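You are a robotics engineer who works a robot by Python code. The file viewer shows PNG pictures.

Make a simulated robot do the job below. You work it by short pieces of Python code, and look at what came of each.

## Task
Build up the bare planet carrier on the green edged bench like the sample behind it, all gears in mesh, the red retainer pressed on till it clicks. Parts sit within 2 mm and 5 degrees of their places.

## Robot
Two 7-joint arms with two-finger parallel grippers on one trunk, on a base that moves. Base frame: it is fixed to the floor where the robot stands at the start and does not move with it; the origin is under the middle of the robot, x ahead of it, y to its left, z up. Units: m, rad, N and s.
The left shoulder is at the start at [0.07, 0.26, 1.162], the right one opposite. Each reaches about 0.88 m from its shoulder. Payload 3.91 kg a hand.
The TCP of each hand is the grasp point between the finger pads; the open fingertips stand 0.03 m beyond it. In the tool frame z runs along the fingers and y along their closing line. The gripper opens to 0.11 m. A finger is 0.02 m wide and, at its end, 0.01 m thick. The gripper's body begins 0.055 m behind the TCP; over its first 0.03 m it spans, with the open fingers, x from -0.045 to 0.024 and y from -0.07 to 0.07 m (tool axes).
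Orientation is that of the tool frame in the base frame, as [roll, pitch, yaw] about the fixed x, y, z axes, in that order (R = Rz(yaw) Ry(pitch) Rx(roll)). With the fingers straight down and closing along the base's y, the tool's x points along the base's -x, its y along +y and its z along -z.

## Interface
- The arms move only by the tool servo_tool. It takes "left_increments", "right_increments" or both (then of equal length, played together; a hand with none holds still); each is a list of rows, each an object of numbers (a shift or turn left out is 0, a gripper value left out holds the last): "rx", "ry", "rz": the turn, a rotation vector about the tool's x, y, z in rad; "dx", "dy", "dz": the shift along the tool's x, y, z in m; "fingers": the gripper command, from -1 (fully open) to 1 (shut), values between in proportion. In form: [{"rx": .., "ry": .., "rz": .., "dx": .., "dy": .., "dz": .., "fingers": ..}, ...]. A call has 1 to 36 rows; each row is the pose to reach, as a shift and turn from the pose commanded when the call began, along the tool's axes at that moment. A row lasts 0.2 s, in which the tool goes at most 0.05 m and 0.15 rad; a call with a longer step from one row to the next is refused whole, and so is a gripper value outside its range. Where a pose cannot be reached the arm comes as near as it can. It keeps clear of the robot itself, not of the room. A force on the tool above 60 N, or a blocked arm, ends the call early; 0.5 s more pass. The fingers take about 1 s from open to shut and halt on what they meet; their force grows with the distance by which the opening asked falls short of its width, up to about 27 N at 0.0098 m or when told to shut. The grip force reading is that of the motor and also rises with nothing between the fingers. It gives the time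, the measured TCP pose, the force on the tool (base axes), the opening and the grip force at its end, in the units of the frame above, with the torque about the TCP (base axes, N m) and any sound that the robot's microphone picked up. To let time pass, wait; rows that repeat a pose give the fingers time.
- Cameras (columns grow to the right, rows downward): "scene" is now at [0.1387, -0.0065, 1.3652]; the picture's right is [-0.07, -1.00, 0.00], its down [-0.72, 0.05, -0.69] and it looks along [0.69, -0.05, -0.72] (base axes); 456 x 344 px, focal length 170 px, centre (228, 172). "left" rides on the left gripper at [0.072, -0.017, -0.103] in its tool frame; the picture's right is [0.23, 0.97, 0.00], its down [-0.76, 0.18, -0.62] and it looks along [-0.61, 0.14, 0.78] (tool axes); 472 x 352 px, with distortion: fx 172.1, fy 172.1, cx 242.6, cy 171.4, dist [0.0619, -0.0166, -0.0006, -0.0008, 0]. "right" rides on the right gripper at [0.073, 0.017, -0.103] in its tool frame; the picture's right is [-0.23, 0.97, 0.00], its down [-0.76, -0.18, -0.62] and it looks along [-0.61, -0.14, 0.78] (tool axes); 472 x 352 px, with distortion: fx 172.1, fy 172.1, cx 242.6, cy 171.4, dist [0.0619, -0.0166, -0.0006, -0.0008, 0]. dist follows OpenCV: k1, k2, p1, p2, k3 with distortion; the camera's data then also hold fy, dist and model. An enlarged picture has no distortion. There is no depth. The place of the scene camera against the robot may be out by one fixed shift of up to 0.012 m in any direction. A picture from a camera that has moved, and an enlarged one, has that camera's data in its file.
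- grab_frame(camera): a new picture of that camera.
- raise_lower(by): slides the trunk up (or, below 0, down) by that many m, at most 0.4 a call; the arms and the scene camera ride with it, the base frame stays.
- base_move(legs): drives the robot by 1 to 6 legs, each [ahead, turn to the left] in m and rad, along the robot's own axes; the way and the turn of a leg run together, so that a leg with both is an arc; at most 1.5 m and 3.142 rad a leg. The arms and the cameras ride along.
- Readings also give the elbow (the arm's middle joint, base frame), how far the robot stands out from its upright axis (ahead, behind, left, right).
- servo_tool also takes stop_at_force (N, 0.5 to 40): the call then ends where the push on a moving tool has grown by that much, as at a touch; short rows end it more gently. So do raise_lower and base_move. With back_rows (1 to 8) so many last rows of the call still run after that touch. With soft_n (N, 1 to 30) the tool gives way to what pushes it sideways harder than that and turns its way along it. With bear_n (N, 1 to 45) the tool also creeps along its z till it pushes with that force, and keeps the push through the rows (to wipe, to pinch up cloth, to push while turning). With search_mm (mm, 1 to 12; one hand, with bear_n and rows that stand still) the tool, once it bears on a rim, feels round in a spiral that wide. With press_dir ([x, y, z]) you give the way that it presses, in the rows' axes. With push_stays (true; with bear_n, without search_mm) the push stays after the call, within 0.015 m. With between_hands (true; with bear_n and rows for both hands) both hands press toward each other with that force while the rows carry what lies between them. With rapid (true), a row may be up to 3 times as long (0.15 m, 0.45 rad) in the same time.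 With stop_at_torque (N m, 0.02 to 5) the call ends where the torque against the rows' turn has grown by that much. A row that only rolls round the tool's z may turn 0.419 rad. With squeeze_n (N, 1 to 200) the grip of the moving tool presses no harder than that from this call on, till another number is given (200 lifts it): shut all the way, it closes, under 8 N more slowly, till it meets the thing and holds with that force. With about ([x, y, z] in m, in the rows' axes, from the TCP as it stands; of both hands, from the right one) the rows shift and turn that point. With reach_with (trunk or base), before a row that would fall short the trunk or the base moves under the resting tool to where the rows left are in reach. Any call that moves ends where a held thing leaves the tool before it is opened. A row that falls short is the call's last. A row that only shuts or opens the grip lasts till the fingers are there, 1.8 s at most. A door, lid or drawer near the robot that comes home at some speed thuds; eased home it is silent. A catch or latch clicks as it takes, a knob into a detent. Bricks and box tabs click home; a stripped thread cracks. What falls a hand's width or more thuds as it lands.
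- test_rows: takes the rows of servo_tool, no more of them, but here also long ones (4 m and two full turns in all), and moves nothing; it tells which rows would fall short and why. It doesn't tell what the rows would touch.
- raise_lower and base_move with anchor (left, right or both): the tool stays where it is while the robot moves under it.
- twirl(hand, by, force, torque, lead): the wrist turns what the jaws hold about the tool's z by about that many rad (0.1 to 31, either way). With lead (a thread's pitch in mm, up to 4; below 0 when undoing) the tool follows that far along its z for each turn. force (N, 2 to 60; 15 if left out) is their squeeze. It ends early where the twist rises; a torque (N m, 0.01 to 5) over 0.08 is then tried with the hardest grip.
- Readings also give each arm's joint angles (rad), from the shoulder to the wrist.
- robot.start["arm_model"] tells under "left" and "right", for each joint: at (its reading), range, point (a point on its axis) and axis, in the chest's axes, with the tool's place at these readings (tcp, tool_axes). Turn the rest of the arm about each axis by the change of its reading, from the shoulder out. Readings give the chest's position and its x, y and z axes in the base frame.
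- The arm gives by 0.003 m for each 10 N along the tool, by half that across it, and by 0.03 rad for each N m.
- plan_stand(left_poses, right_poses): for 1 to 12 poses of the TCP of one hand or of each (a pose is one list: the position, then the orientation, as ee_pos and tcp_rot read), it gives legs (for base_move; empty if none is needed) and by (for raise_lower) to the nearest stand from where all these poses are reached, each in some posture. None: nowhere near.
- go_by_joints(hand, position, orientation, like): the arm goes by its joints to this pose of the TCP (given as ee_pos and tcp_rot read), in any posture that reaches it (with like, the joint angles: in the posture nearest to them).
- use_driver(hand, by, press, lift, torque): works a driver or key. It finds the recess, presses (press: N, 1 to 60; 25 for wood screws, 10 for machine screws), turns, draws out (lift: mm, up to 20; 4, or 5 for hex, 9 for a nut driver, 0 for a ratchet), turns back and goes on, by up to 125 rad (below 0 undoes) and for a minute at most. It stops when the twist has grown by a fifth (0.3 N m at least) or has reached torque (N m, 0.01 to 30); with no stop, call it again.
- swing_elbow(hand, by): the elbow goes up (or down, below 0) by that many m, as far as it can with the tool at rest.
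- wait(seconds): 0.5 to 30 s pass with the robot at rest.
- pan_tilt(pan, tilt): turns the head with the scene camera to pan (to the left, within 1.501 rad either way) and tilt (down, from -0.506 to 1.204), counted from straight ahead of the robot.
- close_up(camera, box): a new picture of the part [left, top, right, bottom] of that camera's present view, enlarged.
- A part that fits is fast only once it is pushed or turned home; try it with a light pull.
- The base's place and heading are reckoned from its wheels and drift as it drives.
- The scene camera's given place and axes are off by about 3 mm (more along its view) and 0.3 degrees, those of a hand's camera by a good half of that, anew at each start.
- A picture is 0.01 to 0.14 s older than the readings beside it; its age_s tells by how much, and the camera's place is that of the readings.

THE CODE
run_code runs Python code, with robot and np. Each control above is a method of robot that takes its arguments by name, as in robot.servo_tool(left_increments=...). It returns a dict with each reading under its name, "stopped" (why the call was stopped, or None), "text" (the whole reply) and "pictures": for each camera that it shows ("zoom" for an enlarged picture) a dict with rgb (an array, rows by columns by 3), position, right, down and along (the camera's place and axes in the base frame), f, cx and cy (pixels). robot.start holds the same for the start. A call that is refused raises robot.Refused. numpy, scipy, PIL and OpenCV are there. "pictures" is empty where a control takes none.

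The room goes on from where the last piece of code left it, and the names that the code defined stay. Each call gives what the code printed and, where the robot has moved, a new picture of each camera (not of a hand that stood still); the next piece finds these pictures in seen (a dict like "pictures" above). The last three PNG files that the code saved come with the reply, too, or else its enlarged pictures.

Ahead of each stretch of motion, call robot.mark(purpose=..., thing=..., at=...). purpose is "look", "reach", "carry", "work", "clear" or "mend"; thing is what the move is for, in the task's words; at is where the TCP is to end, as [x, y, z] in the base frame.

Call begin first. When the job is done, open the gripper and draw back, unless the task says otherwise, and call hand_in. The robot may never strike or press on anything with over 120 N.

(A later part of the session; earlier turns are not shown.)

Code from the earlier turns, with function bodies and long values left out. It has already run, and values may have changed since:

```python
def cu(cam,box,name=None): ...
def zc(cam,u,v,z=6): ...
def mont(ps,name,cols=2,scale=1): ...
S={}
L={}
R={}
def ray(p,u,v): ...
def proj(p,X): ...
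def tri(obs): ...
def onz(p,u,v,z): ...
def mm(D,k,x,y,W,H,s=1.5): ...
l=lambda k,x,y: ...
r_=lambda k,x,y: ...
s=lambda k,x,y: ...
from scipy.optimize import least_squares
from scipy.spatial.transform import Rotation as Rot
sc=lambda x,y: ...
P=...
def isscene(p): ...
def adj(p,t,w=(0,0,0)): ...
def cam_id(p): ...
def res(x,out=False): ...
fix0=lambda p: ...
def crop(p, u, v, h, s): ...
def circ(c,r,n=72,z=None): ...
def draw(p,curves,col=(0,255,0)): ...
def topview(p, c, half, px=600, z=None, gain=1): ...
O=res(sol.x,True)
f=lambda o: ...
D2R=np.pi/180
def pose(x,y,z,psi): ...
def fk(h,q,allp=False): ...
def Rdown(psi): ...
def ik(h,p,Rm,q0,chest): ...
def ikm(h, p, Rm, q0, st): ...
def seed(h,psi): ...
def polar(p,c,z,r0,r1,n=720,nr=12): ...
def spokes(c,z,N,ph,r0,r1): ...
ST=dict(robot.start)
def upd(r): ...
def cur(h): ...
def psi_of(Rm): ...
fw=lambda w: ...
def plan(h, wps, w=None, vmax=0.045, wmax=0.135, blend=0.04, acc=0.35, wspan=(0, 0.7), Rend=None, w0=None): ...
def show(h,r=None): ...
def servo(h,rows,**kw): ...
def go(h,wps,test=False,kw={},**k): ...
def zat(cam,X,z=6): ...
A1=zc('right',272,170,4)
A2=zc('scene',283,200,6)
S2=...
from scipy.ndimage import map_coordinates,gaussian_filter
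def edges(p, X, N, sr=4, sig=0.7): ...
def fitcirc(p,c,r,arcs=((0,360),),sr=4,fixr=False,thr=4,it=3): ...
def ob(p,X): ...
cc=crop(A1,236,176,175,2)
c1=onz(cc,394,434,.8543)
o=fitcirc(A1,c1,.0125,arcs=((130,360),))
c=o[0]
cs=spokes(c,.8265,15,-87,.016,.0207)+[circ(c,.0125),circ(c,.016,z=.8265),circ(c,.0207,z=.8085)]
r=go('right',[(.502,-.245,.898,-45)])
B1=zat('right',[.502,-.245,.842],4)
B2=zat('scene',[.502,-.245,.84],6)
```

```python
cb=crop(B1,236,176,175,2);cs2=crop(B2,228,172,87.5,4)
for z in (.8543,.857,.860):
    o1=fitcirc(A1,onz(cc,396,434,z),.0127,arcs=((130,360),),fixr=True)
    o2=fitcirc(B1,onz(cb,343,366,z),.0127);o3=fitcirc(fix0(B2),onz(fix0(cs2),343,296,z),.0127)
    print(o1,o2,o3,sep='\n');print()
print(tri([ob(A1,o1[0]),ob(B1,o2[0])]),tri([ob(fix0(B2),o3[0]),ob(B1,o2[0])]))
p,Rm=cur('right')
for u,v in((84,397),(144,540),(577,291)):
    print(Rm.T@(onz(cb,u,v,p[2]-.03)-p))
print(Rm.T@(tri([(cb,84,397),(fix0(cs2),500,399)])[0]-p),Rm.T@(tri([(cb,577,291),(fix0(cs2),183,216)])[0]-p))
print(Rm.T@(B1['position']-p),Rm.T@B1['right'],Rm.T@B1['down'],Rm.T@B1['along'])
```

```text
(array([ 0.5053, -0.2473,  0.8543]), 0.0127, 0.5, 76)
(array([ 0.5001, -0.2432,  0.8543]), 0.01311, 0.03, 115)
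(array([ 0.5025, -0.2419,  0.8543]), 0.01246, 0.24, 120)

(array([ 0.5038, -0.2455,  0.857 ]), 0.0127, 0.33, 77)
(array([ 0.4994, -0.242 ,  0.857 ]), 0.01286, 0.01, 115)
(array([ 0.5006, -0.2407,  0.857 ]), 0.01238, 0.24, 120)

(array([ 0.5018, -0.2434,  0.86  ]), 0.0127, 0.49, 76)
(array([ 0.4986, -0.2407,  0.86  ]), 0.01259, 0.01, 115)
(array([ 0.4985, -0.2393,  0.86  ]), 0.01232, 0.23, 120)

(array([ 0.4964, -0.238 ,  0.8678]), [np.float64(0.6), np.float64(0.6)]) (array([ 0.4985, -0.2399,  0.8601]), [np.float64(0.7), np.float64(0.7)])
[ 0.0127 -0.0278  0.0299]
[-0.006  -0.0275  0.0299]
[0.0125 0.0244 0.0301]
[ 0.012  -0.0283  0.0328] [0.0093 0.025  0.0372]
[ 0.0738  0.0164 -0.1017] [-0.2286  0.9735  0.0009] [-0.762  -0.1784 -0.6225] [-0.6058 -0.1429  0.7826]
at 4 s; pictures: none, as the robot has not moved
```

```python
data=[(R['sun'],[0.3442,-0.1755,1.1773],[2.396,0.527,-1.511,2.257,-1.438,0.848,-2.899],[3.14,0.002,-3.141]),(A1,[0.4382,-0.2183,0.9032],[1.895,0.541,-2.039,2.159,-1.173,0.075,-2.36],[-3.141,-0.003,2.355]),(B1,ST['right_ee_pos'],ST['right_joint angles'],ST['right_tcp_rot'])]
for p_,t_,q_,e_ in data:
    Rm=Rot.from_euler('xyz',e_).as_matrix();a,b=fk('right',q_)
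    print('read',np.array(t_),'cam',p_['position']-Rm@[.073,.017,-.103],'fk',a+[0,0,1.162],'rotdiff',Rot.from_matrix(b@Rm.T).as_rotvec(),Rm.T@p_['along'])
for i in range(3): print(robot.grab_frame(camera='right')['pictures']['right']['position'],robot.grab_frame(camera='scene')['pictures']['scene']['position'])
print(seen['right']['position'],r['pictures']['right']['position'],A2['position'],B2['position'],A2['along'],B2['along'])
print(robot.grab_frame(camera='right')['text'])
```

```text
read [ 0.3442 -0.1755  1.1773] cam [ 0.3455 -0.1734  1.1765] fk [ 0.3444 -0.1755  1.1774] rotdiff [ 0.0006  0.0012 -0.0003] [-0.6076 -0.1413  0.7816]
read [ 0.4382 -0.2183  0.9032] cam [ 0.4391 -0.2176  0.9024] fk [ 0.4381 -0.2172  0.9022] rotdiff [-0.0007  0.0011  0.001 ] [-0.6079 -0.1424  0.7812]
read [ 0.5034 -0.2433  0.898 ] cam [ 0.5024 -0.2431  0.8967] fk [ 0.502  -0.2443  0.8976] rotdiff [-0.0011  0.001  -0.0013] [-0.6058 -0.1429  0.7826]
[ 0.4626 -0.1797  0.9997] [ 0.1386 -0.0066  1.3651]
[ 0.4626 -0.1797  0.9997] [ 0.1386 -0.0066  1.3651]
[ 0.4626 -0.1797  0.9997] [ 0.1386 -0.0066  1.3651]
Traceback (most recent call last):
  File "code16", line 7, in <module>
    print(seen['right']['position'],r['pictures']['right']['position'],A2['position'],B2['position'],A2['along'],B2['along'])
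                                    ~~~~~~~~~~~~~^^^^^^^^^
KeyError: 'right'
at 4 s; pictures: none, as the robot has not moved
```

```python
c=np.array([.4986,-.2407,.860])
cs=spokes(c,.830,15,-87,.016,.0207)+[circ(c,.0125),circ(c,.016,z=.830),circ(c,.0207,z=.8105)]
u,v=proj(fix0(A2),[c[0],c[1],.835])[0];u2,v2=proj(fix0(B2),[c[0],c[1],.835])[0]
mont([draw(crop(fix0(A2),u,v,70,5),cs),draw(crop(fix0(B2),u2,v2,70,5),cs),draw(cc,cs),draw(cb,cs)],'e1.png')
for p_ in(A1,B1):print({k:v for k,v in p_.items() if k!='rgb'})
```

```text
{'position': array([ 0.3998, -0.1541,  1.0056]), 'right': array([ 0.8494,  0.5277, -0.0026]), 'down': array([ 0.4144, -0.6642,  0.6222]), 'along': array([ 0.3266, -0.5296, -0.7829]), 'f': 689.9, 'cx': 120.4, 'cy': 180.7, 'age_s': 0.039}
{'position': array([ 0.4626, -0.1797,  0.9997]), 'right': array([0.8496, 0.5274, 0.0016]), 'down': array([ 0.4121, -0.6658,  0.622 ]), 'along': array([ 0.3292, -0.5277, -0.783 ]), 'f': 693.0, 'cx': 240.4, 'cy': 329.3, 'age_s': 0.026}
at 4 s; pictures: e1.png
```

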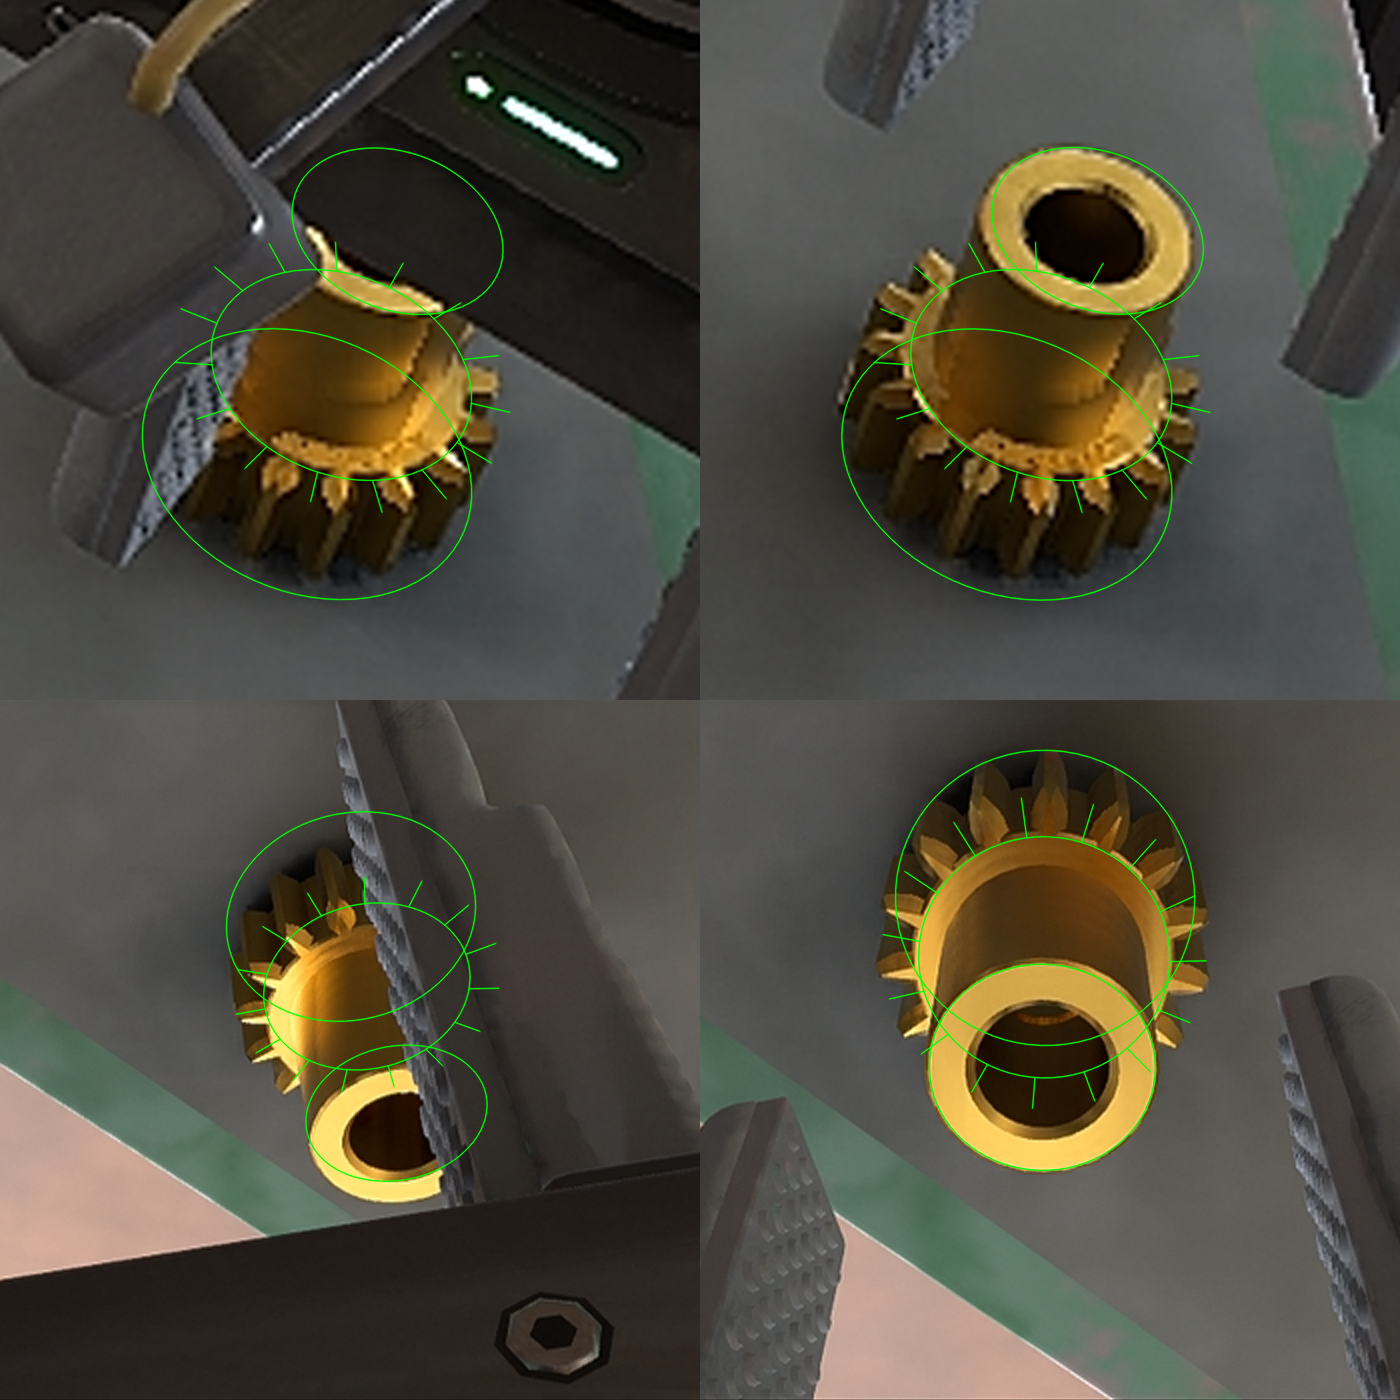

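```python
CAM={'right':(np.array([.073,.017,-.103]),np.array([[-.2275,.9738,0],[-.7615,-.1779,-.6232],[-.6069,-.1418,.782]])),
     'left':(np.array([.072,-.017,-.103]),np.array([[.2275,.9738,0],[-.7615,.1779,-.6232],[-.6069,.1418,.782]]))}
def ctool(h,p):
    Rm=Rot.from_matrix(np.array([p['right'],p['down'],p['along']]).T@CAM[h][1]).as_matrix()
    return p['position']-Rm@CAM[h][0],Rm
def intool(h,p,X):
    a,b=ctool(h,p);return b.T@(X-a)
print(intool('right',B1,c))
robot.mark(purpose='reach',thing='sun gear',at=[.5,-.241,.866])
rows=[dict(dx=.0018,dy=.0002,dz=.010),dict(dx=.0026,dy=.0003,dz=.023),dict(dx=.0026,dy=.0003,dz=.031),dict(dx=.0026,dy=.0003,dz=.031,fingers=1)]
r=servo('right',rows)
C1=zc('right',240,150,3);C2=zat('scene',[.5,-.241,.84],6)
mont([crop(C1,236,176,175,2),crop(C2,228,172,87.5,4)],'e2.png')
```

```text
[ 0.0042 -0.0009  0.0366]
right [ 0.5013 -0.2409  0.8681] psi -45.01 zax [ 0.0025 -0.0003] F [-0.4, 0.9, 0.8] M [-0.04, 0.0, 0.01] w 0.0242 g 26.8 q [1.826, 0.539, -2.103, 1.885, -1.127, 0.087, -2.618] stop None t 6.0
    right joints allow a turn about the tool's z of [5.585, -0.349]
at 6 s; pictures: scene, right, e2.png
```

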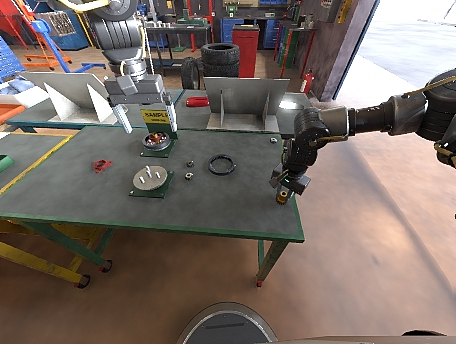

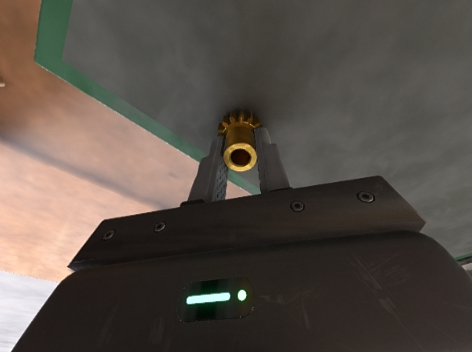

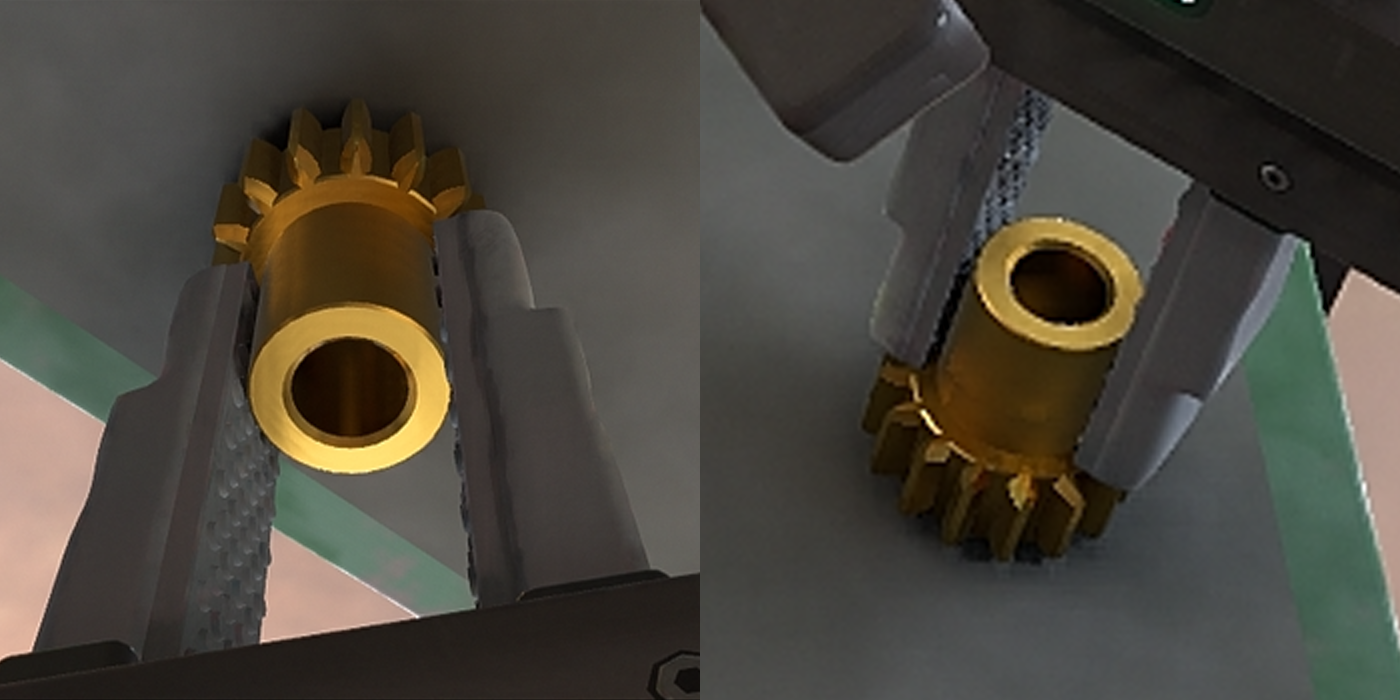

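```python
cb=crop(C1,236,176,175,2)
o=fitcirc(C1,onz(cb,350,389,.860),.0125);print(o,intool('right',C1,o[0]))
robot.mark(purpose='carry',thing='sun gear',at=[.48,-.28,.98])
r=go('right',[(.501,-.241,.92,-45),(.48,-.28,.98,-60)])
robot.mark(purpose='carry',thing='sun gear',at=[.764,-.085,.98])
r=upd(robot.base_move(legs=[[0,.58],[.257,-.38]]));print(r['text'])
```

```text
(array([ 0.5003, -0.2413,  0.86  ]), 0.01275, 0.04, 113) [ 0.0006 -0.0018  0.0072]
right [ 0.4793 -0.2793  0.9786] psi -59.97 zax [-0.0002 -0.0048] F [0.0, 0.7, -1.2] M [-0.03, 0.0, -0.01] w 0.0242 g 26.6 q [2.094, 0.663, -2.075, 2.019, -1.25, 0.293, -2.365] stop None t 7.7
    right joints allow a turn about the tool's z of [5.411, -0.698]
time_s: 11.9
left_ee_pos: [0.7582, 0.3664, 1.1376]
left_tcp_rot: [3.14, 0.0, -2.951]
left_contact_force: [-0.3, 0.9, -0.4]
left_moment: [0.0, -0.04, 0.01]
left_grip_width: 0.1099
left_grasp_force: 0.0
left_joint angles: [2.251, 0.234, -2.007, 1.391, -1.463, 0.691, 2.618]
left_elbow: [0.5391, 0.4843, 1.3877]
right_ee_pos: [0.7616, -0.0862, 0.9797]
right_tcp_rot: [3.141, 0.003, 2.285]
right_contact_force: [-0.5, -0.2, -2.3]
right_moment: [-0.03, -0.04, -0.03]
right_grip_width: 0.0242
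right_grasp_force: 27.4
right_joint angles: [2.091, 0.661, -2.073, 2.018, -1.25, 0.291, -2.365]
right_elbow: [0.672, -0.2976, 1.3076]
trunk travel left (down, up): [-0.672, 0.268]
robot x, y, heading: [0.2455, 0.0991, 0.197]
stands out: [0.615, 0.284, 0.4, 0.549]
chest position: [0.2372, 0.098, 1.1632]
chest axes: [[0.9817, 0.1902, 0.0003], [-0.1902, 0.9817, -0.0001], [-0.0003, 0.0, 1.0]]
head pan, tilt: [-0.073, 0.805]
at 12 s; pictures: scene, right, left
```

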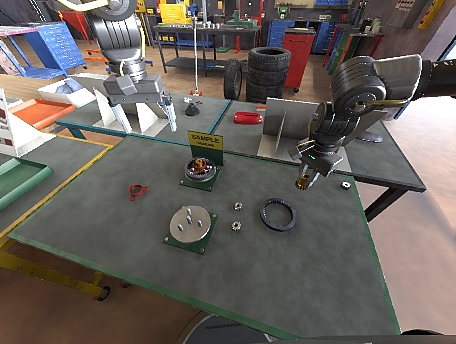

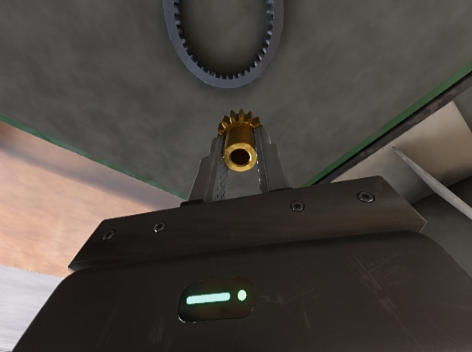

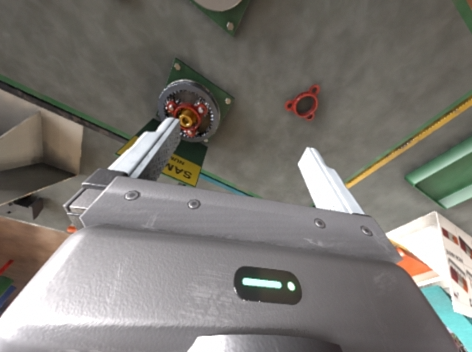

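```python
T={n:zc('scene',u,v) for n,(u,v) in dict(ret=(138,191),ring=(278,213),pl=(237,217),far=(345,185),car=(190,225),samp=(201,170)).items()}
U={n:zc('left',u,v,z) for n,(u,v,z) in dict(samp=(188,108,5),ret=(305,104,6),car=(222,25,6)).items()}
V={'ring':zc('right',225,45,3.5),'sun':zc('right',240,142,5)}
mont([T[k] for k in T],'f1.png',2,1.5)
mont([U['samp'],U['ret'],U['car'],V['ring'],V['sun']],'f2.png',2,1.5)
```

```text
at 12 s; pictures: f1.png, f2.png
```

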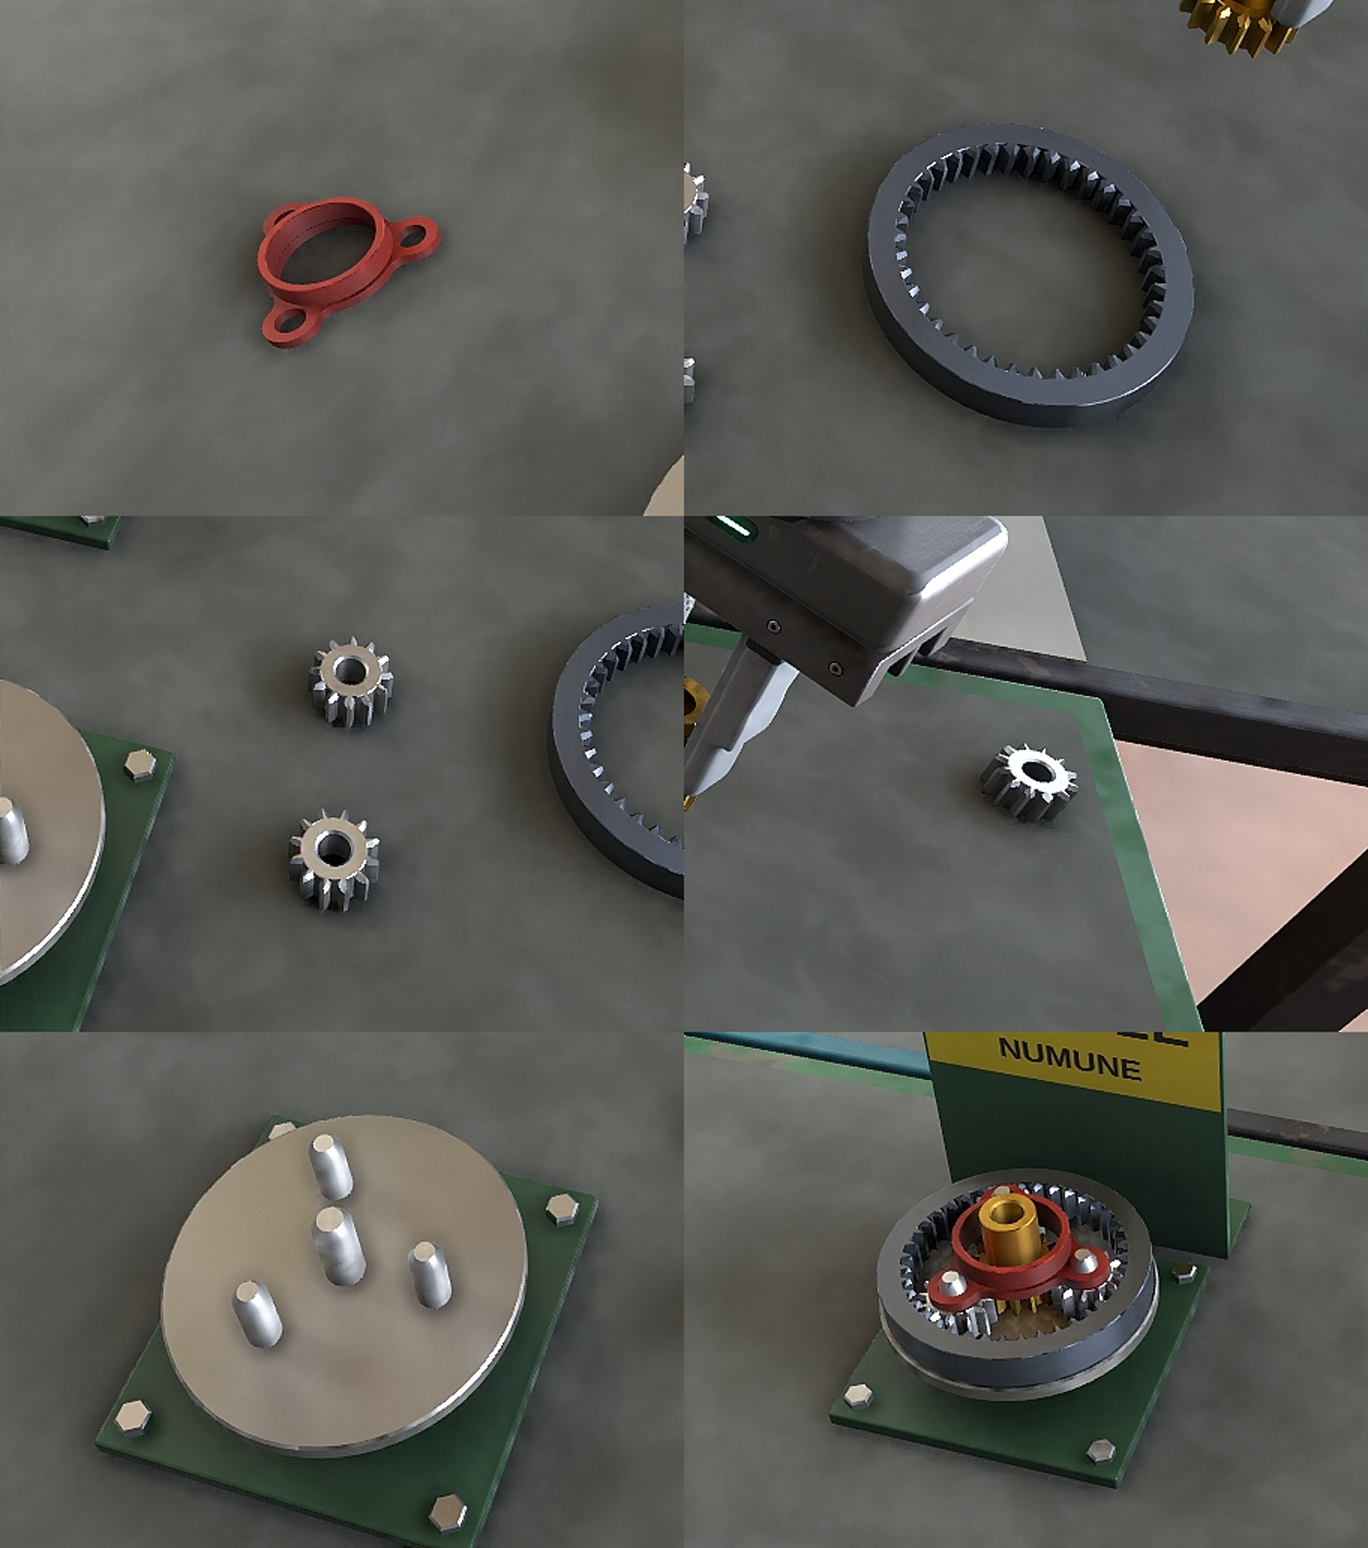

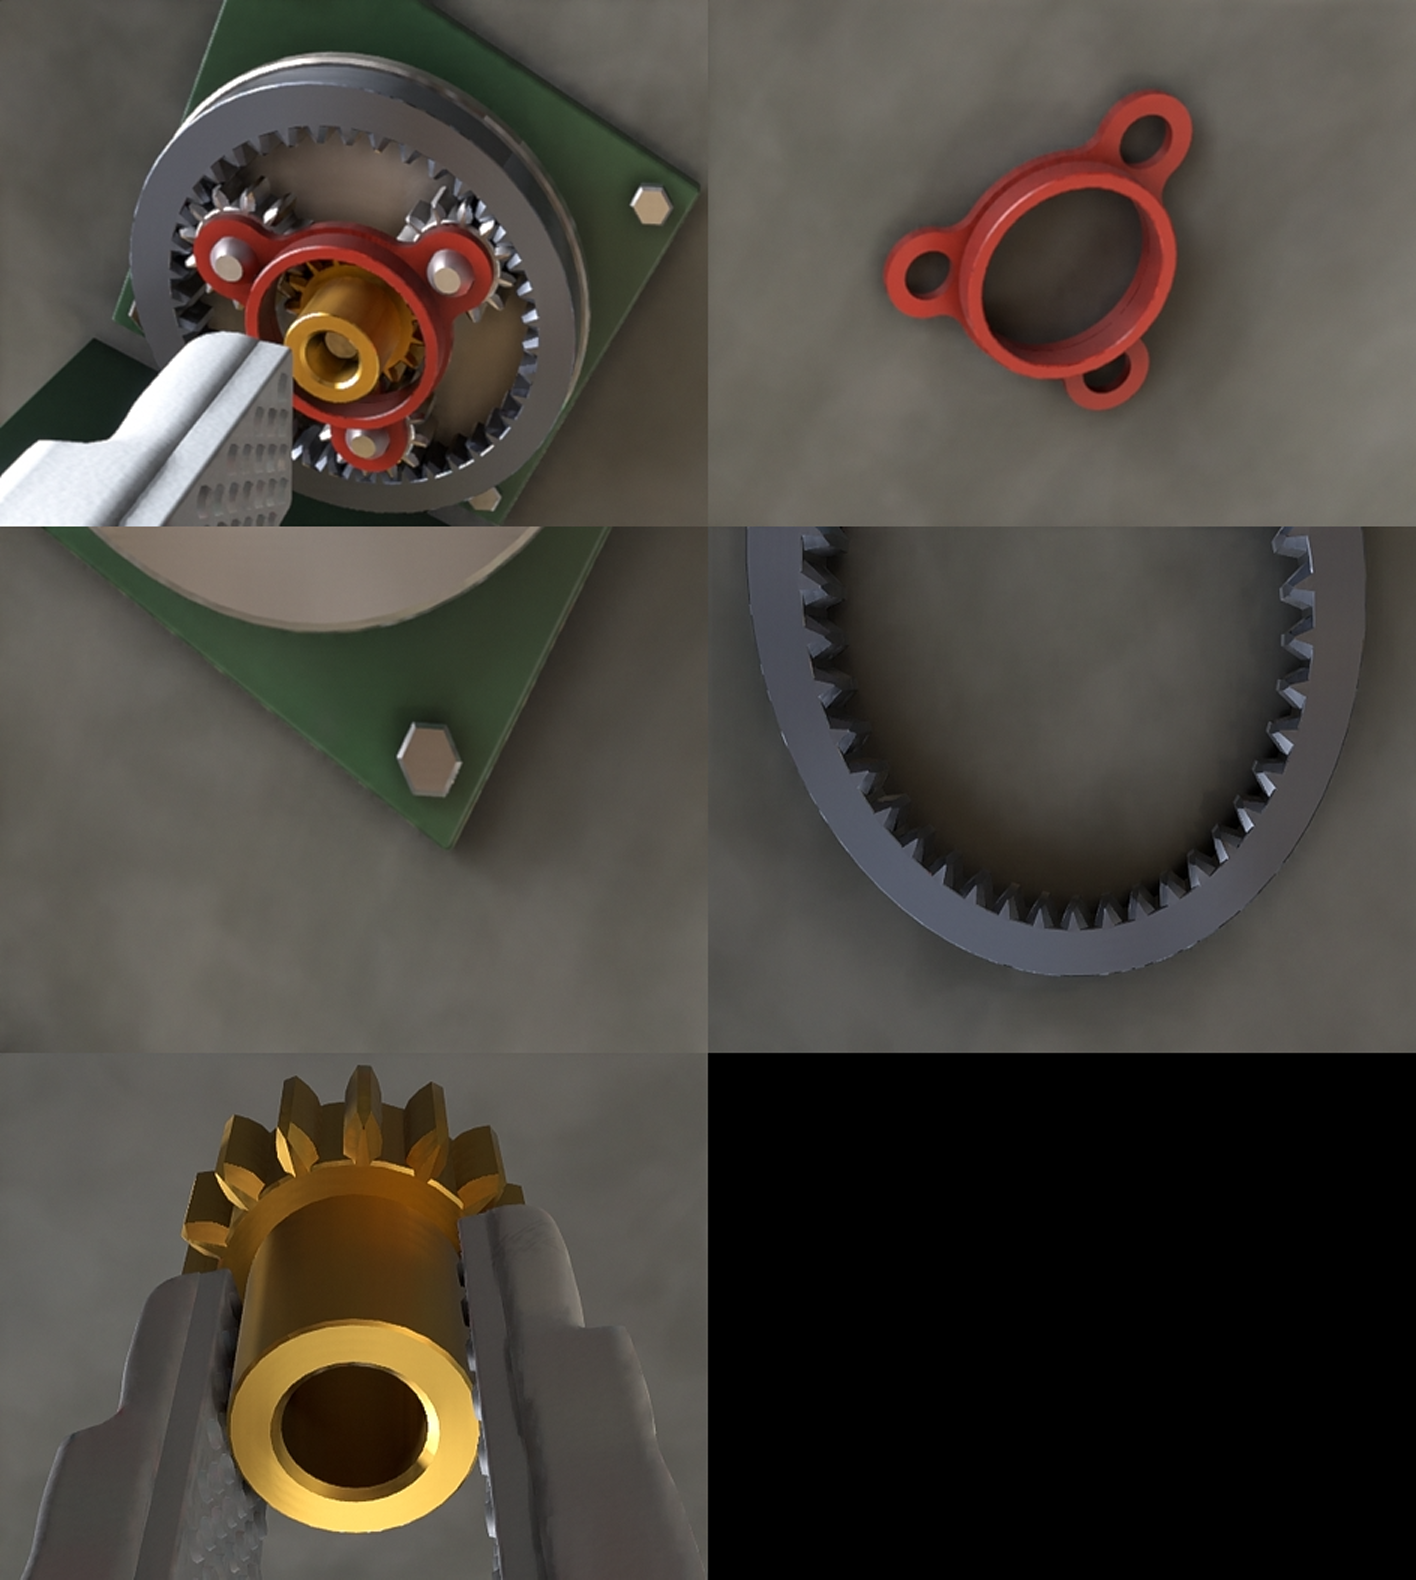

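```python
t_=lambda k,x,y:mm(T,k,x,y,456,344);u_=lambda k,x,y:mm(U,k,x,y,472,351)
ss=lambda x,y:(S['samp'],x/3,(y-1032)/3)
P2={k:list(v) for k,v in P.items() if k!='sun'}
for k,o in dict(pinF=[t_('car',323,1142)],pinC=[t_('car',329,1218)],pinR=[t_('car',425,1251)],pinL=[t_('car',247,1291)],bFL=[t_('car',131,1416)],bFR=[t_('car',446,1511)],bBR=[t_('car',561,1207)],
  p1=[t_('pl',334,847)],p2=[t_('pl',350,669)],p3=[t_('far',1039,770)],sFL=[t_('samp',858,1394),u_('samp',651,206)],sFR=[t_('samp',1100,1448)],
  sL=[t_('samp',950,1277),u_('samp',450,279),ss(541,1516)],sR=[t_('samp',1085,1254),u_('samp',226,267),ss(771,1460)],sS=[t_('samp',1006,1212),u_('samp',332,357),ss(628,1399)],
  ret=[s('ret',325,238),t_('ret',320,245),u_('ret',1072,277)],r1=[s('ret',303,299),t_('ret',289,320),u_('ret',1149,138),l('ret',398,210)],r2=[s('ret',414,225),t_('ret',413,233),u_('ret',923,276)]).items():
    P2[k]=P2.get(k,[])+o
cams=[S['car'],L['car'],R['car'],T['car'],U['car']]
cid=lambda p:int(np.argmin([np.linalg.norm(p['position']-q['position']) for q in cams]))
def res2(x,out=False):
    r=[];o_={}
    for n,obs in P2.items():
        ob_=[(adj(p,x[6*cid(p):6*cid(p)+3],x[6*cid(p)+3:6*cid(p)+6]),u,v) for p,u,v in obs]
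        X,_=tri(ob_);o_[n]=X
        for p,u,v in ob_: r+=list((proj(p,X)[0]-[u,v])/0.6)
    r+=[(o_['p1'][2]-o_['p2'][2])/3e-4,(o_['p1'][2]-o_['p3'][2])/3e-4]+[(o_['bFL'][2]-o_[k][2])/3e-4 for k in('bFR','bBR','sFL','sFR')]+[(o_['pinL'][2]-o_[k][2])/3e-4 for k in('pinR','pinF','sL','sR')]
    r+=list(x/np.array([.007,.007,.005,.004,.004,.01]+[.005,.005,.0015,.005,.005,.01]*2+[.005]*3+[.004]*3+[.002]*3+[.005]*3))
    return o_ if out else np.array(r)
sol=least_squares(res2,np.zeros(30),x_scale=1e-3);X1=sol.x;print(X1.reshape(5,6),sol.cost)
O=res2(X1,True)
for k,v in O.items(): print(k,v)
fixS=lambda p:adj(p,X1[18:21],X1[21:24])
cen=(O['pinR']+O['pinL']+O['pinF'])/3
for k in('pinF','pinL','pinR'):
    d=O[k]-cen;print(k,np.hypot(*d[:2]),np.degrees(np.arctan2(d[1],d[0])))
print(fitcirc(fixS(T['ring']),onz(*((fixS(T['ring']),)+t_('ring',1030,258)[1:]),.829),.0625,sr=8))
ims=[]
for k,n,ph in(('pl','p1',-9),('pl','p2',2),('far','p3',-1)):
    o=fitcirc(fixS(T[k]),O[n],.0121,sr=2);print(o)
    ims.append(draw(topview(fixS(T[k]),O[n],.025,500),spokes(O[n],O[n][2],12,ph,.0175,.024)+[circ(O[n],.0121)]))
mont(ims,'e1.png',3)
```

```text
[[ 0.0024 -0.0025 -0.0021  0.0011  0.0012 -0.0061]
 [-0.0001  0.0001  0.0003 -0.0006  0.0023 -0.0034]
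 [-0.002  -0.0013 -0.0002 -0.0003  0.0017 -0.0021]
 [ 0.004  -0.0023 -0.0028  0.0009  0.0008 -0.0022]
 [-0.0005  0.0008  0.0006  0.0043  0.0013  0.0041]] 28.135096968977457
pinR [0.621  0.2339 0.8831]
pinL [0.6002 0.2895 0.8828]
pinC [0.6264 0.2677 0.8883]
pinF [0.6587 0.28   0.8829]
bFL [0.5772 0.3368 0.8235]
bFR [0.5581 0.2185 0.8234]
bBR [0.6758 0.1991 0.8236]
p1 [0.6474 0.1206 0.8276]
p2 [0.725  0.1204 0.8278]
p3 [ 0.8746 -0.3097  0.8278]
sFL [0.8163 0.3593 0.8237]
sFR [0.7981 0.2414 0.8229]
sL [0.8394 0.3127 0.8829]
sR [0.861  0.2565 0.8828]
sS [0.8656 0.2908 0.9005]
ret [0.7515 0.5286 0.8282]
r1 [0.7169 0.5289 0.8195]
r2 [0.769  0.4968 0.8188]
pinF 0.03428467566378835 20.82872459657902
pinL 0.034215310313528965 140.5344655909144
pinR 0.03440226668227683 -99.41830438556455
(array([ 0.7107, -0.0235,  0.829 ]), 0.06253, 0.34, 117)
(array([0.6468, 0.1205, 0.8276]), 0.01246, 0.25, 120)
(array([0.7245, 0.1202, 0.8278]), 0.01243, 0.28, 120)
(array([ 0.8737, -0.3093,  0.8278]), 0.01245, 0.24, 120)
at 12 s; pictures: e1.png
```

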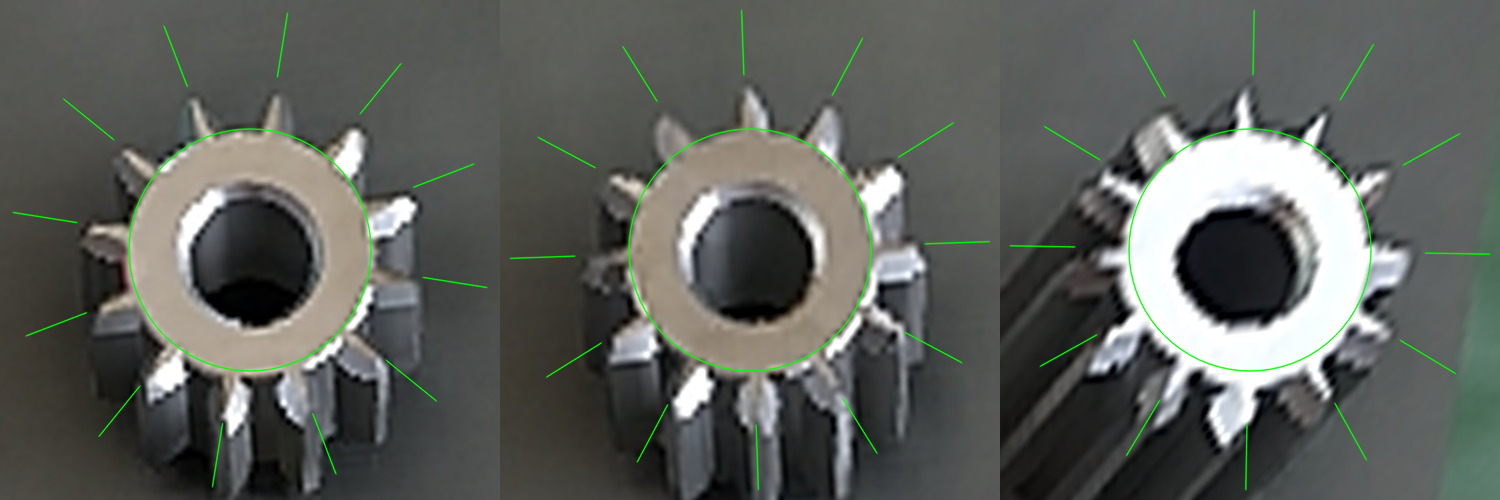

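```python
c=np.array([.647,.1205,.8278])
wp=[(c[0],c[1],.96,-54),(c[0],c[1],.872,-54)]
go('left',wp,w=.052,test=True)
robot.mark(purpose='reach',thing='first planet gear',at=[.647,.1205,.843])
r=go('left',wp,w=.052)
A1=zat('left',c,4);A2=fixS(zat('scene',c,6))
cs=spokes(c,c[2],12,-9,.0175,.024)+[circ(c,.0124)]
mont([draw(crop(A1,236,176,175,2),cs),draw(crop(A2,228,172,87.5,4),cs)],'e2.png')
```

```text
13 every row is in reach
left [0.6475 0.1198 0.8725] psi -54.01 zax [-0.0009 -0.0031] F [-0.8, -0.3, 0.2] M [0.0, 0.01, 0.01] w 0.0517 g 0.0 q [1.869, -0.22, -2.035, 1.775, -0.995, 0.183, 2.417] stop None t 14.8
    left joints allow a turn about the tool's z of [2.618, -0.698]
at 15 s; pictures: scene, left, e2.png
```

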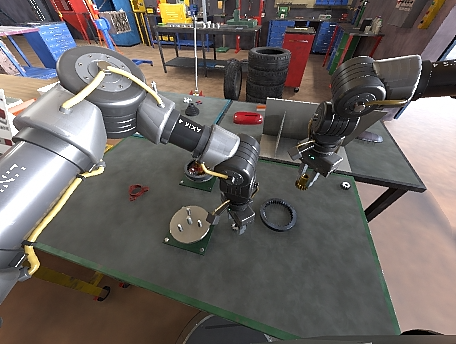

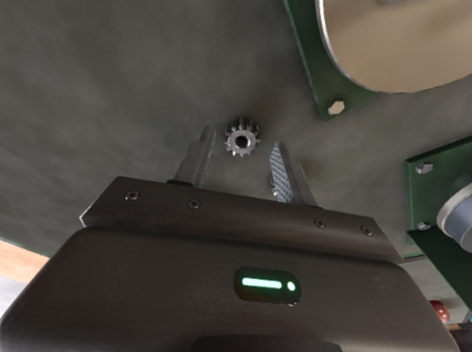

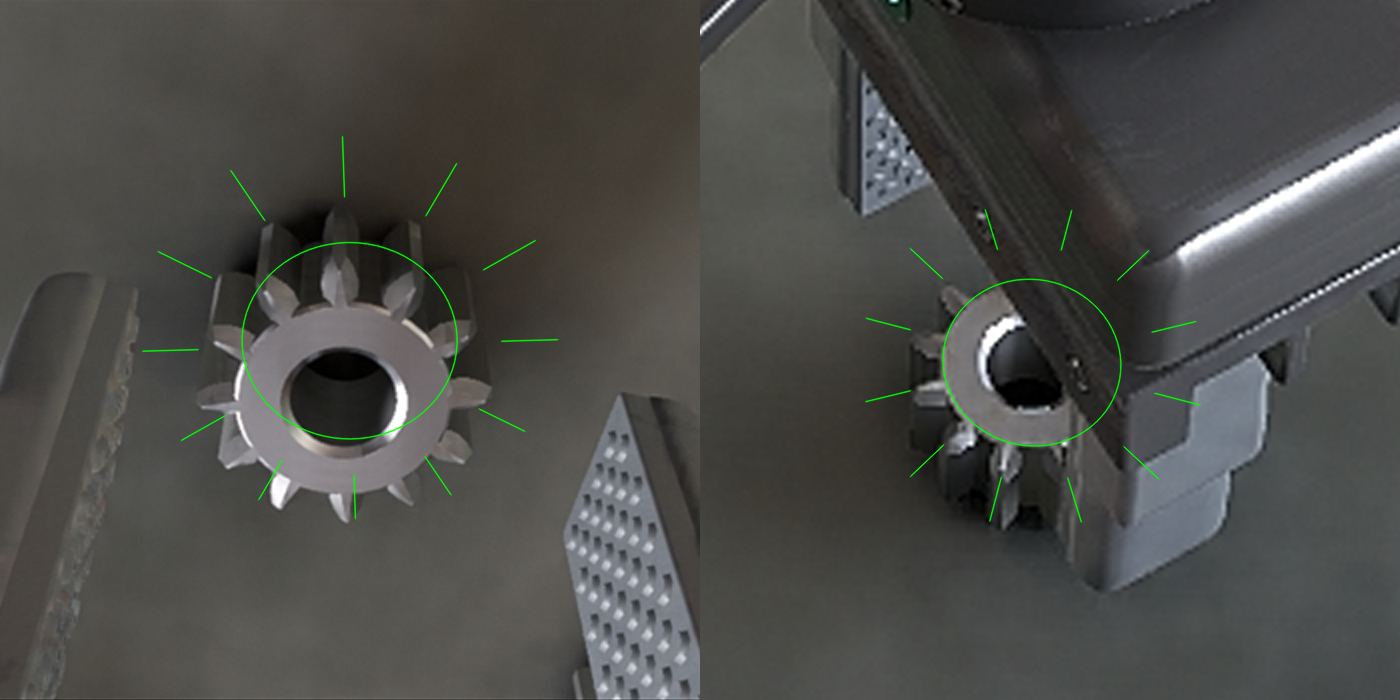

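```python
A3=zc('left',365,75,3.5);A4=zc('left',425,195,4)
ca=crop(A1,236,176,175,2)
print(fitcirc(A1,onz(ca,344,399,.8278),.0124))
for z in(.8495,.8505,.8515):
    print(z,[fitcirc(adj(p_,X1[6*cid(p_):6*cid(p_)+3],X1[6*cid(p_)+3:6*cid(p_)+6]),np.r_[cen[:2],z],.0655,sr=3)[:3] for p_ in(S['car'],L['car'],R['car'],T['car'])])
cs=[circ(np.r_[cen[:2],.8505],.0655)]+[circ(O[k],.005) for k in('bBR','sFR')]
mont([draw(crop(A3,236,176,236,1.6),cs),draw(crop(A4,236,176,236,1.6),cs)],'e2.png')
```

```text
(array([0.6521, 0.1151, 0.8278]), 0.01288, 0.23, 112)
0.8495 [(array([0.6294, 0.2694, 0.8495]), 0.06532, 0.21), (array([0.6277, 0.2687, 0.8495]), 0.06531, 0.19), (array([0.625 , 0.2658, 0.8495]), 0.06511, 0.18), (array([0.6277, 0.2684, 0.8495]), 0.06508, 0.21)]
0.8505 [(array([0.6284, 0.2689, 0.8505]), 0.06518, 0.24), (array([0.6274, 0.2684, 0.8505]), 0.06515, 0.21), (array([0.6286, 0.27  , 0.8505]), 0.0653, 0.15), (array([0.6272, 0.2681, 0.8505]), 0.06497, 0.2)]
0.8515 [(array([0.6274, 0.2684, 0.8515]), 0.06506, 0.12), (array([0.627 , 0.2681, 0.8515]), 0.06498, 0.24), (array([0.6278, 0.2691, 0.8515]), 0.06515, 0.21), (array([0.6267, 0.2678, 0.8515]), 0.06484, 0.2)]
at 15 s; pictures: e2.png
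```

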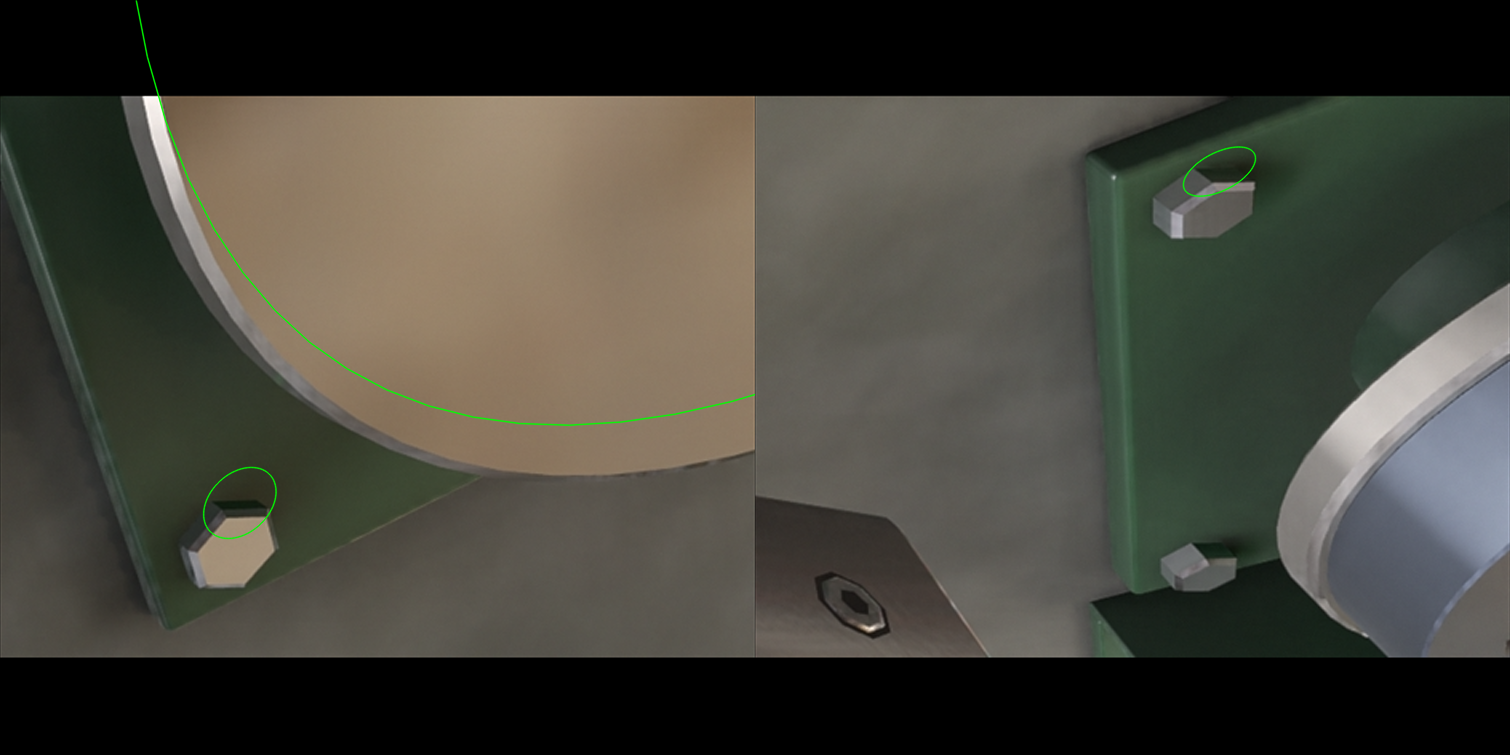

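```python
ZD=.8515;CEN=np.array([.6266,.2678,ZD])
O['sBR']=onz(fixS(T['samp']),*t_('samp',1184,1270)[1:],.8235)
def pnp(pts,circs,x0=None,srs=(12,4,2),prior=(.006,.02)):
    # pts: (pic,u,v,X); circs: (pic,centre,r,arcs) ; returns correction (t,w)
    x=np.zeros(6) if x0 is None else np.array(x0);E=[]
    def fn(x):
        r=[]
        for p,u,v,X in pts: r+=list((proj(adj(p,x[:3],x[3:]),X)[0]-[u,v])/p['f']*900)
        for p,X,m,n in E: r+=list(((proj(adj(p,x[:3],x[3:]),X)-m)*n).sum(1)/p['f']*900*.5)
        return np.r_[r,x[:3]/prior[0],x[3:]/prior[1]]
    if pts: s_=least_squares(fn,x,x_scale=1e-3);x=s_.x
    for sr in (srs if circs else []):
        E=[]
        for p,c_,r_c,arcs in circs:
            a=np.concatenate([np.arange(u,v,3. if r_c>.02 else 12.) for u,v in arcs])*D2R;N=np.c_[np.cos(a),np.sin(a),0*a];X=c_+r_c*N
            q=adj(p,x[:3],x[3:]);m,n,st=edges(q,X,N,sr);H,W=p['rgb'].shape[:2]
            ok=(st>4)&(m[:,0]>3)&(m[:,0]<W-3)&(m[:,1]>3)&(m[:,1]<H-3)&((X-q['position'])@q['along']>0)
            E.append((p,X[ok],m[ok],n[ok]))
        s_=least_squares(fn,x,x_scale=1e-3,loss='soft_l1',f_scale=1.);x=s_.x
    print('pnp',x,'pt res',s_.fun[:2*len(pts)].round(1),'edges',sum(len(e[1]) for e in E),'rms',np.sqrt(np.mean(s_.fun**2)).round(2))
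    return x
c3=crop(A3,236,176,236,1.6);c4=crop(A4,236,176,236,1.6)
c=np.array([.6468,.1205,.8276])
x=pnp([(*ob(A1,np.array([0.6521,0.1151,0.8278])),c),(c3,237,551,O['bBR']),(c4,463,213,O['sFR']),(c4,452,574,O['sBR'])],[(A3,CEN,.0648,((-150,30),))],srs=(4,2))
q=adj(A1,x[:3],x[3:]);a,b=ctool('left',q);print(a,b[:,2],psi_of(b),ctool('left',A1)[0])
print('planet in tool',intool('left',q,c),fitcirc(q,c,.0124))
cq=adj(ca,x[:3],x[3:])
def ontoolz(h,p,u,v,z):
    a,b=ctool(h,p);o,d=ray(p,u,v);o=b.T@(o-a);d=b.T@d;return o+d*(z-o[2])/d[2]
for u,v in((137,288),(622,394),(564,538)): print(ontoolz('left',cq,u,v,.03))
X,e=tri([(cq,622,394),(crop(A2,228,172,87.5,4),163,216)]);print(X,e,intool('left',q,X))
```

```text
pnp [-0.0038  0.0047 -0.004  -0.0035 -0.0001 -0.0032] pt res [ 0.7  0.4 -1.8 -0.7 -0.1 -1.2 -0.1  0.6] edges 23 rms 0.67
[0.6435 0.1245 0.8672] [ 0.0001 -0.0059 -1.    ] -54.13073060880136 [0.6474 0.1203 0.871 ]
planet in tool [-0.005   0.0005  0.0397] (array([0.6467, 0.1204, 0.8276]), 0.01258, 0.24, 113)
[ 0.0083 -0.0243  0.03  ]
[0.008  0.0281 0.03  ]
[-0.0112  0.0281  0.03  ]
[0.6647 0.1462 0.8312] [np.float64(0.1), np.float64(0.1)] [0.0053 0.03   0.0359]
at 15 s; pictures: none, as the robot has not moved
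```

```python
cb1=crop(B1,236,176,175,2)
for z in(.03,.035):
    a=ontoolz('right',cb1,84,397,z);b=ontoolz('right',cb1,577,291,z)
    a2=ontoolz('right',V['sun'],231/1.5,218/1.5,z);b2=ontoolz('right',V['sun'],459/1.5,165/1.5,z)
    print(z,a,b,a2,b2,(b-a)[1]-(b2-a2)[1],.0504-.0242)
    b=ontoolz('left',ca,622,394,z);b2=ontoolz('left',*l('ret',83,87),z);b3=ontoolz('left',*l('ret',17,212),z)
    a=ontoolz('left',ca,137,288,z);a2=ontoolz('left',*l('ring',1275,272),z)
    print(z,a,b,a2,b2,b3,(b2-a2)[1]-(b-a)[1],.1099-.0517)
```

```text
0.03 [ 0.011  -0.0276  0.03  ] [0.0109 0.0252 0.03  ] [ 0.0105 -0.014   0.03  ] [0.011  0.0122 0.03  ] 0.026571363984955958 0.0262
0.03 [ 0.0083 -0.0243  0.03  ] [0.008  0.0281 0.03  ] [ 0.0083 -0.0528  0.03  ] [0.008  0.0563 0.03  ] [-0.0108  0.0564  0.03  ] 0.05662605019512751 0.058199999999999995
0.035 [ 0.0086 -0.0293  0.035 ] [0.0086 0.0255 0.035 ] [ 0.0082 -0.0152  0.035 ] [0.0087 0.0121 0.035 ] 0.027570287443037005 0.0262
0.035 [ 0.0059 -0.0246  0.035 ] [0.0056 0.0298 0.035 ] [ 0.0059 -0.0541  0.035 ] [0.0056 0.0591 0.035 ] [-0.0139  0.0592  0.035 ] 0.05875484907464358 0.058199999999999995
at 15 s; pictures: none, as the robot has not moved
```

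```python
def down_close(h,dx,dy,dz,rz=0,**kw):
    rows=[dict(dx=dx*.7,dy=dy*.7,dz=dz*.3,rz=rz*.7),dict(dx=dx,dy=dy,dz=dz*.75,rz=rz),dict(dx=dx,dy=dy,dz=dz,rz=rz),dict(dx=dx,dy=dy,dz=dz,rz=rz,fingers=1)]
    return servo(h,[{k:float(v) for k,v in r.items()} for r in rows],**kw)
robot.mark(purpose='reach',thing='first planet gear',at=[.647,.118,.852])
r=down_close('left',-.0016,-.0019,.0197)
B1=zc('left',242,148,4);B2=fixS(zat('scene',c,6));B3=zc('left',375,85,3.5);B4=zc('left',435,205,4)
mont([crop(B1,236,176,175,2),crop(B2,228,172,87.5,4),crop(B3,236,176,236,1.48),crop(B4,236,176,236,1.48)],'e2.png')
```

```text
left [0.6468 0.1184 0.8512] psi -53.89 zax [-0.0015 -0.0023] F [0.3, -0.3, 0.9] M [0.04, 0.02, -0.01] w 0.0321 g 27.2 q [1.826, -0.234, -2.059, 1.749, -0.988, 0.154, 2.403] stop None t 16.7
    left joints allow a turn about the tool's z of [2.269, -0.698]
at 17 s; pictures: scene, left, e2.png
```

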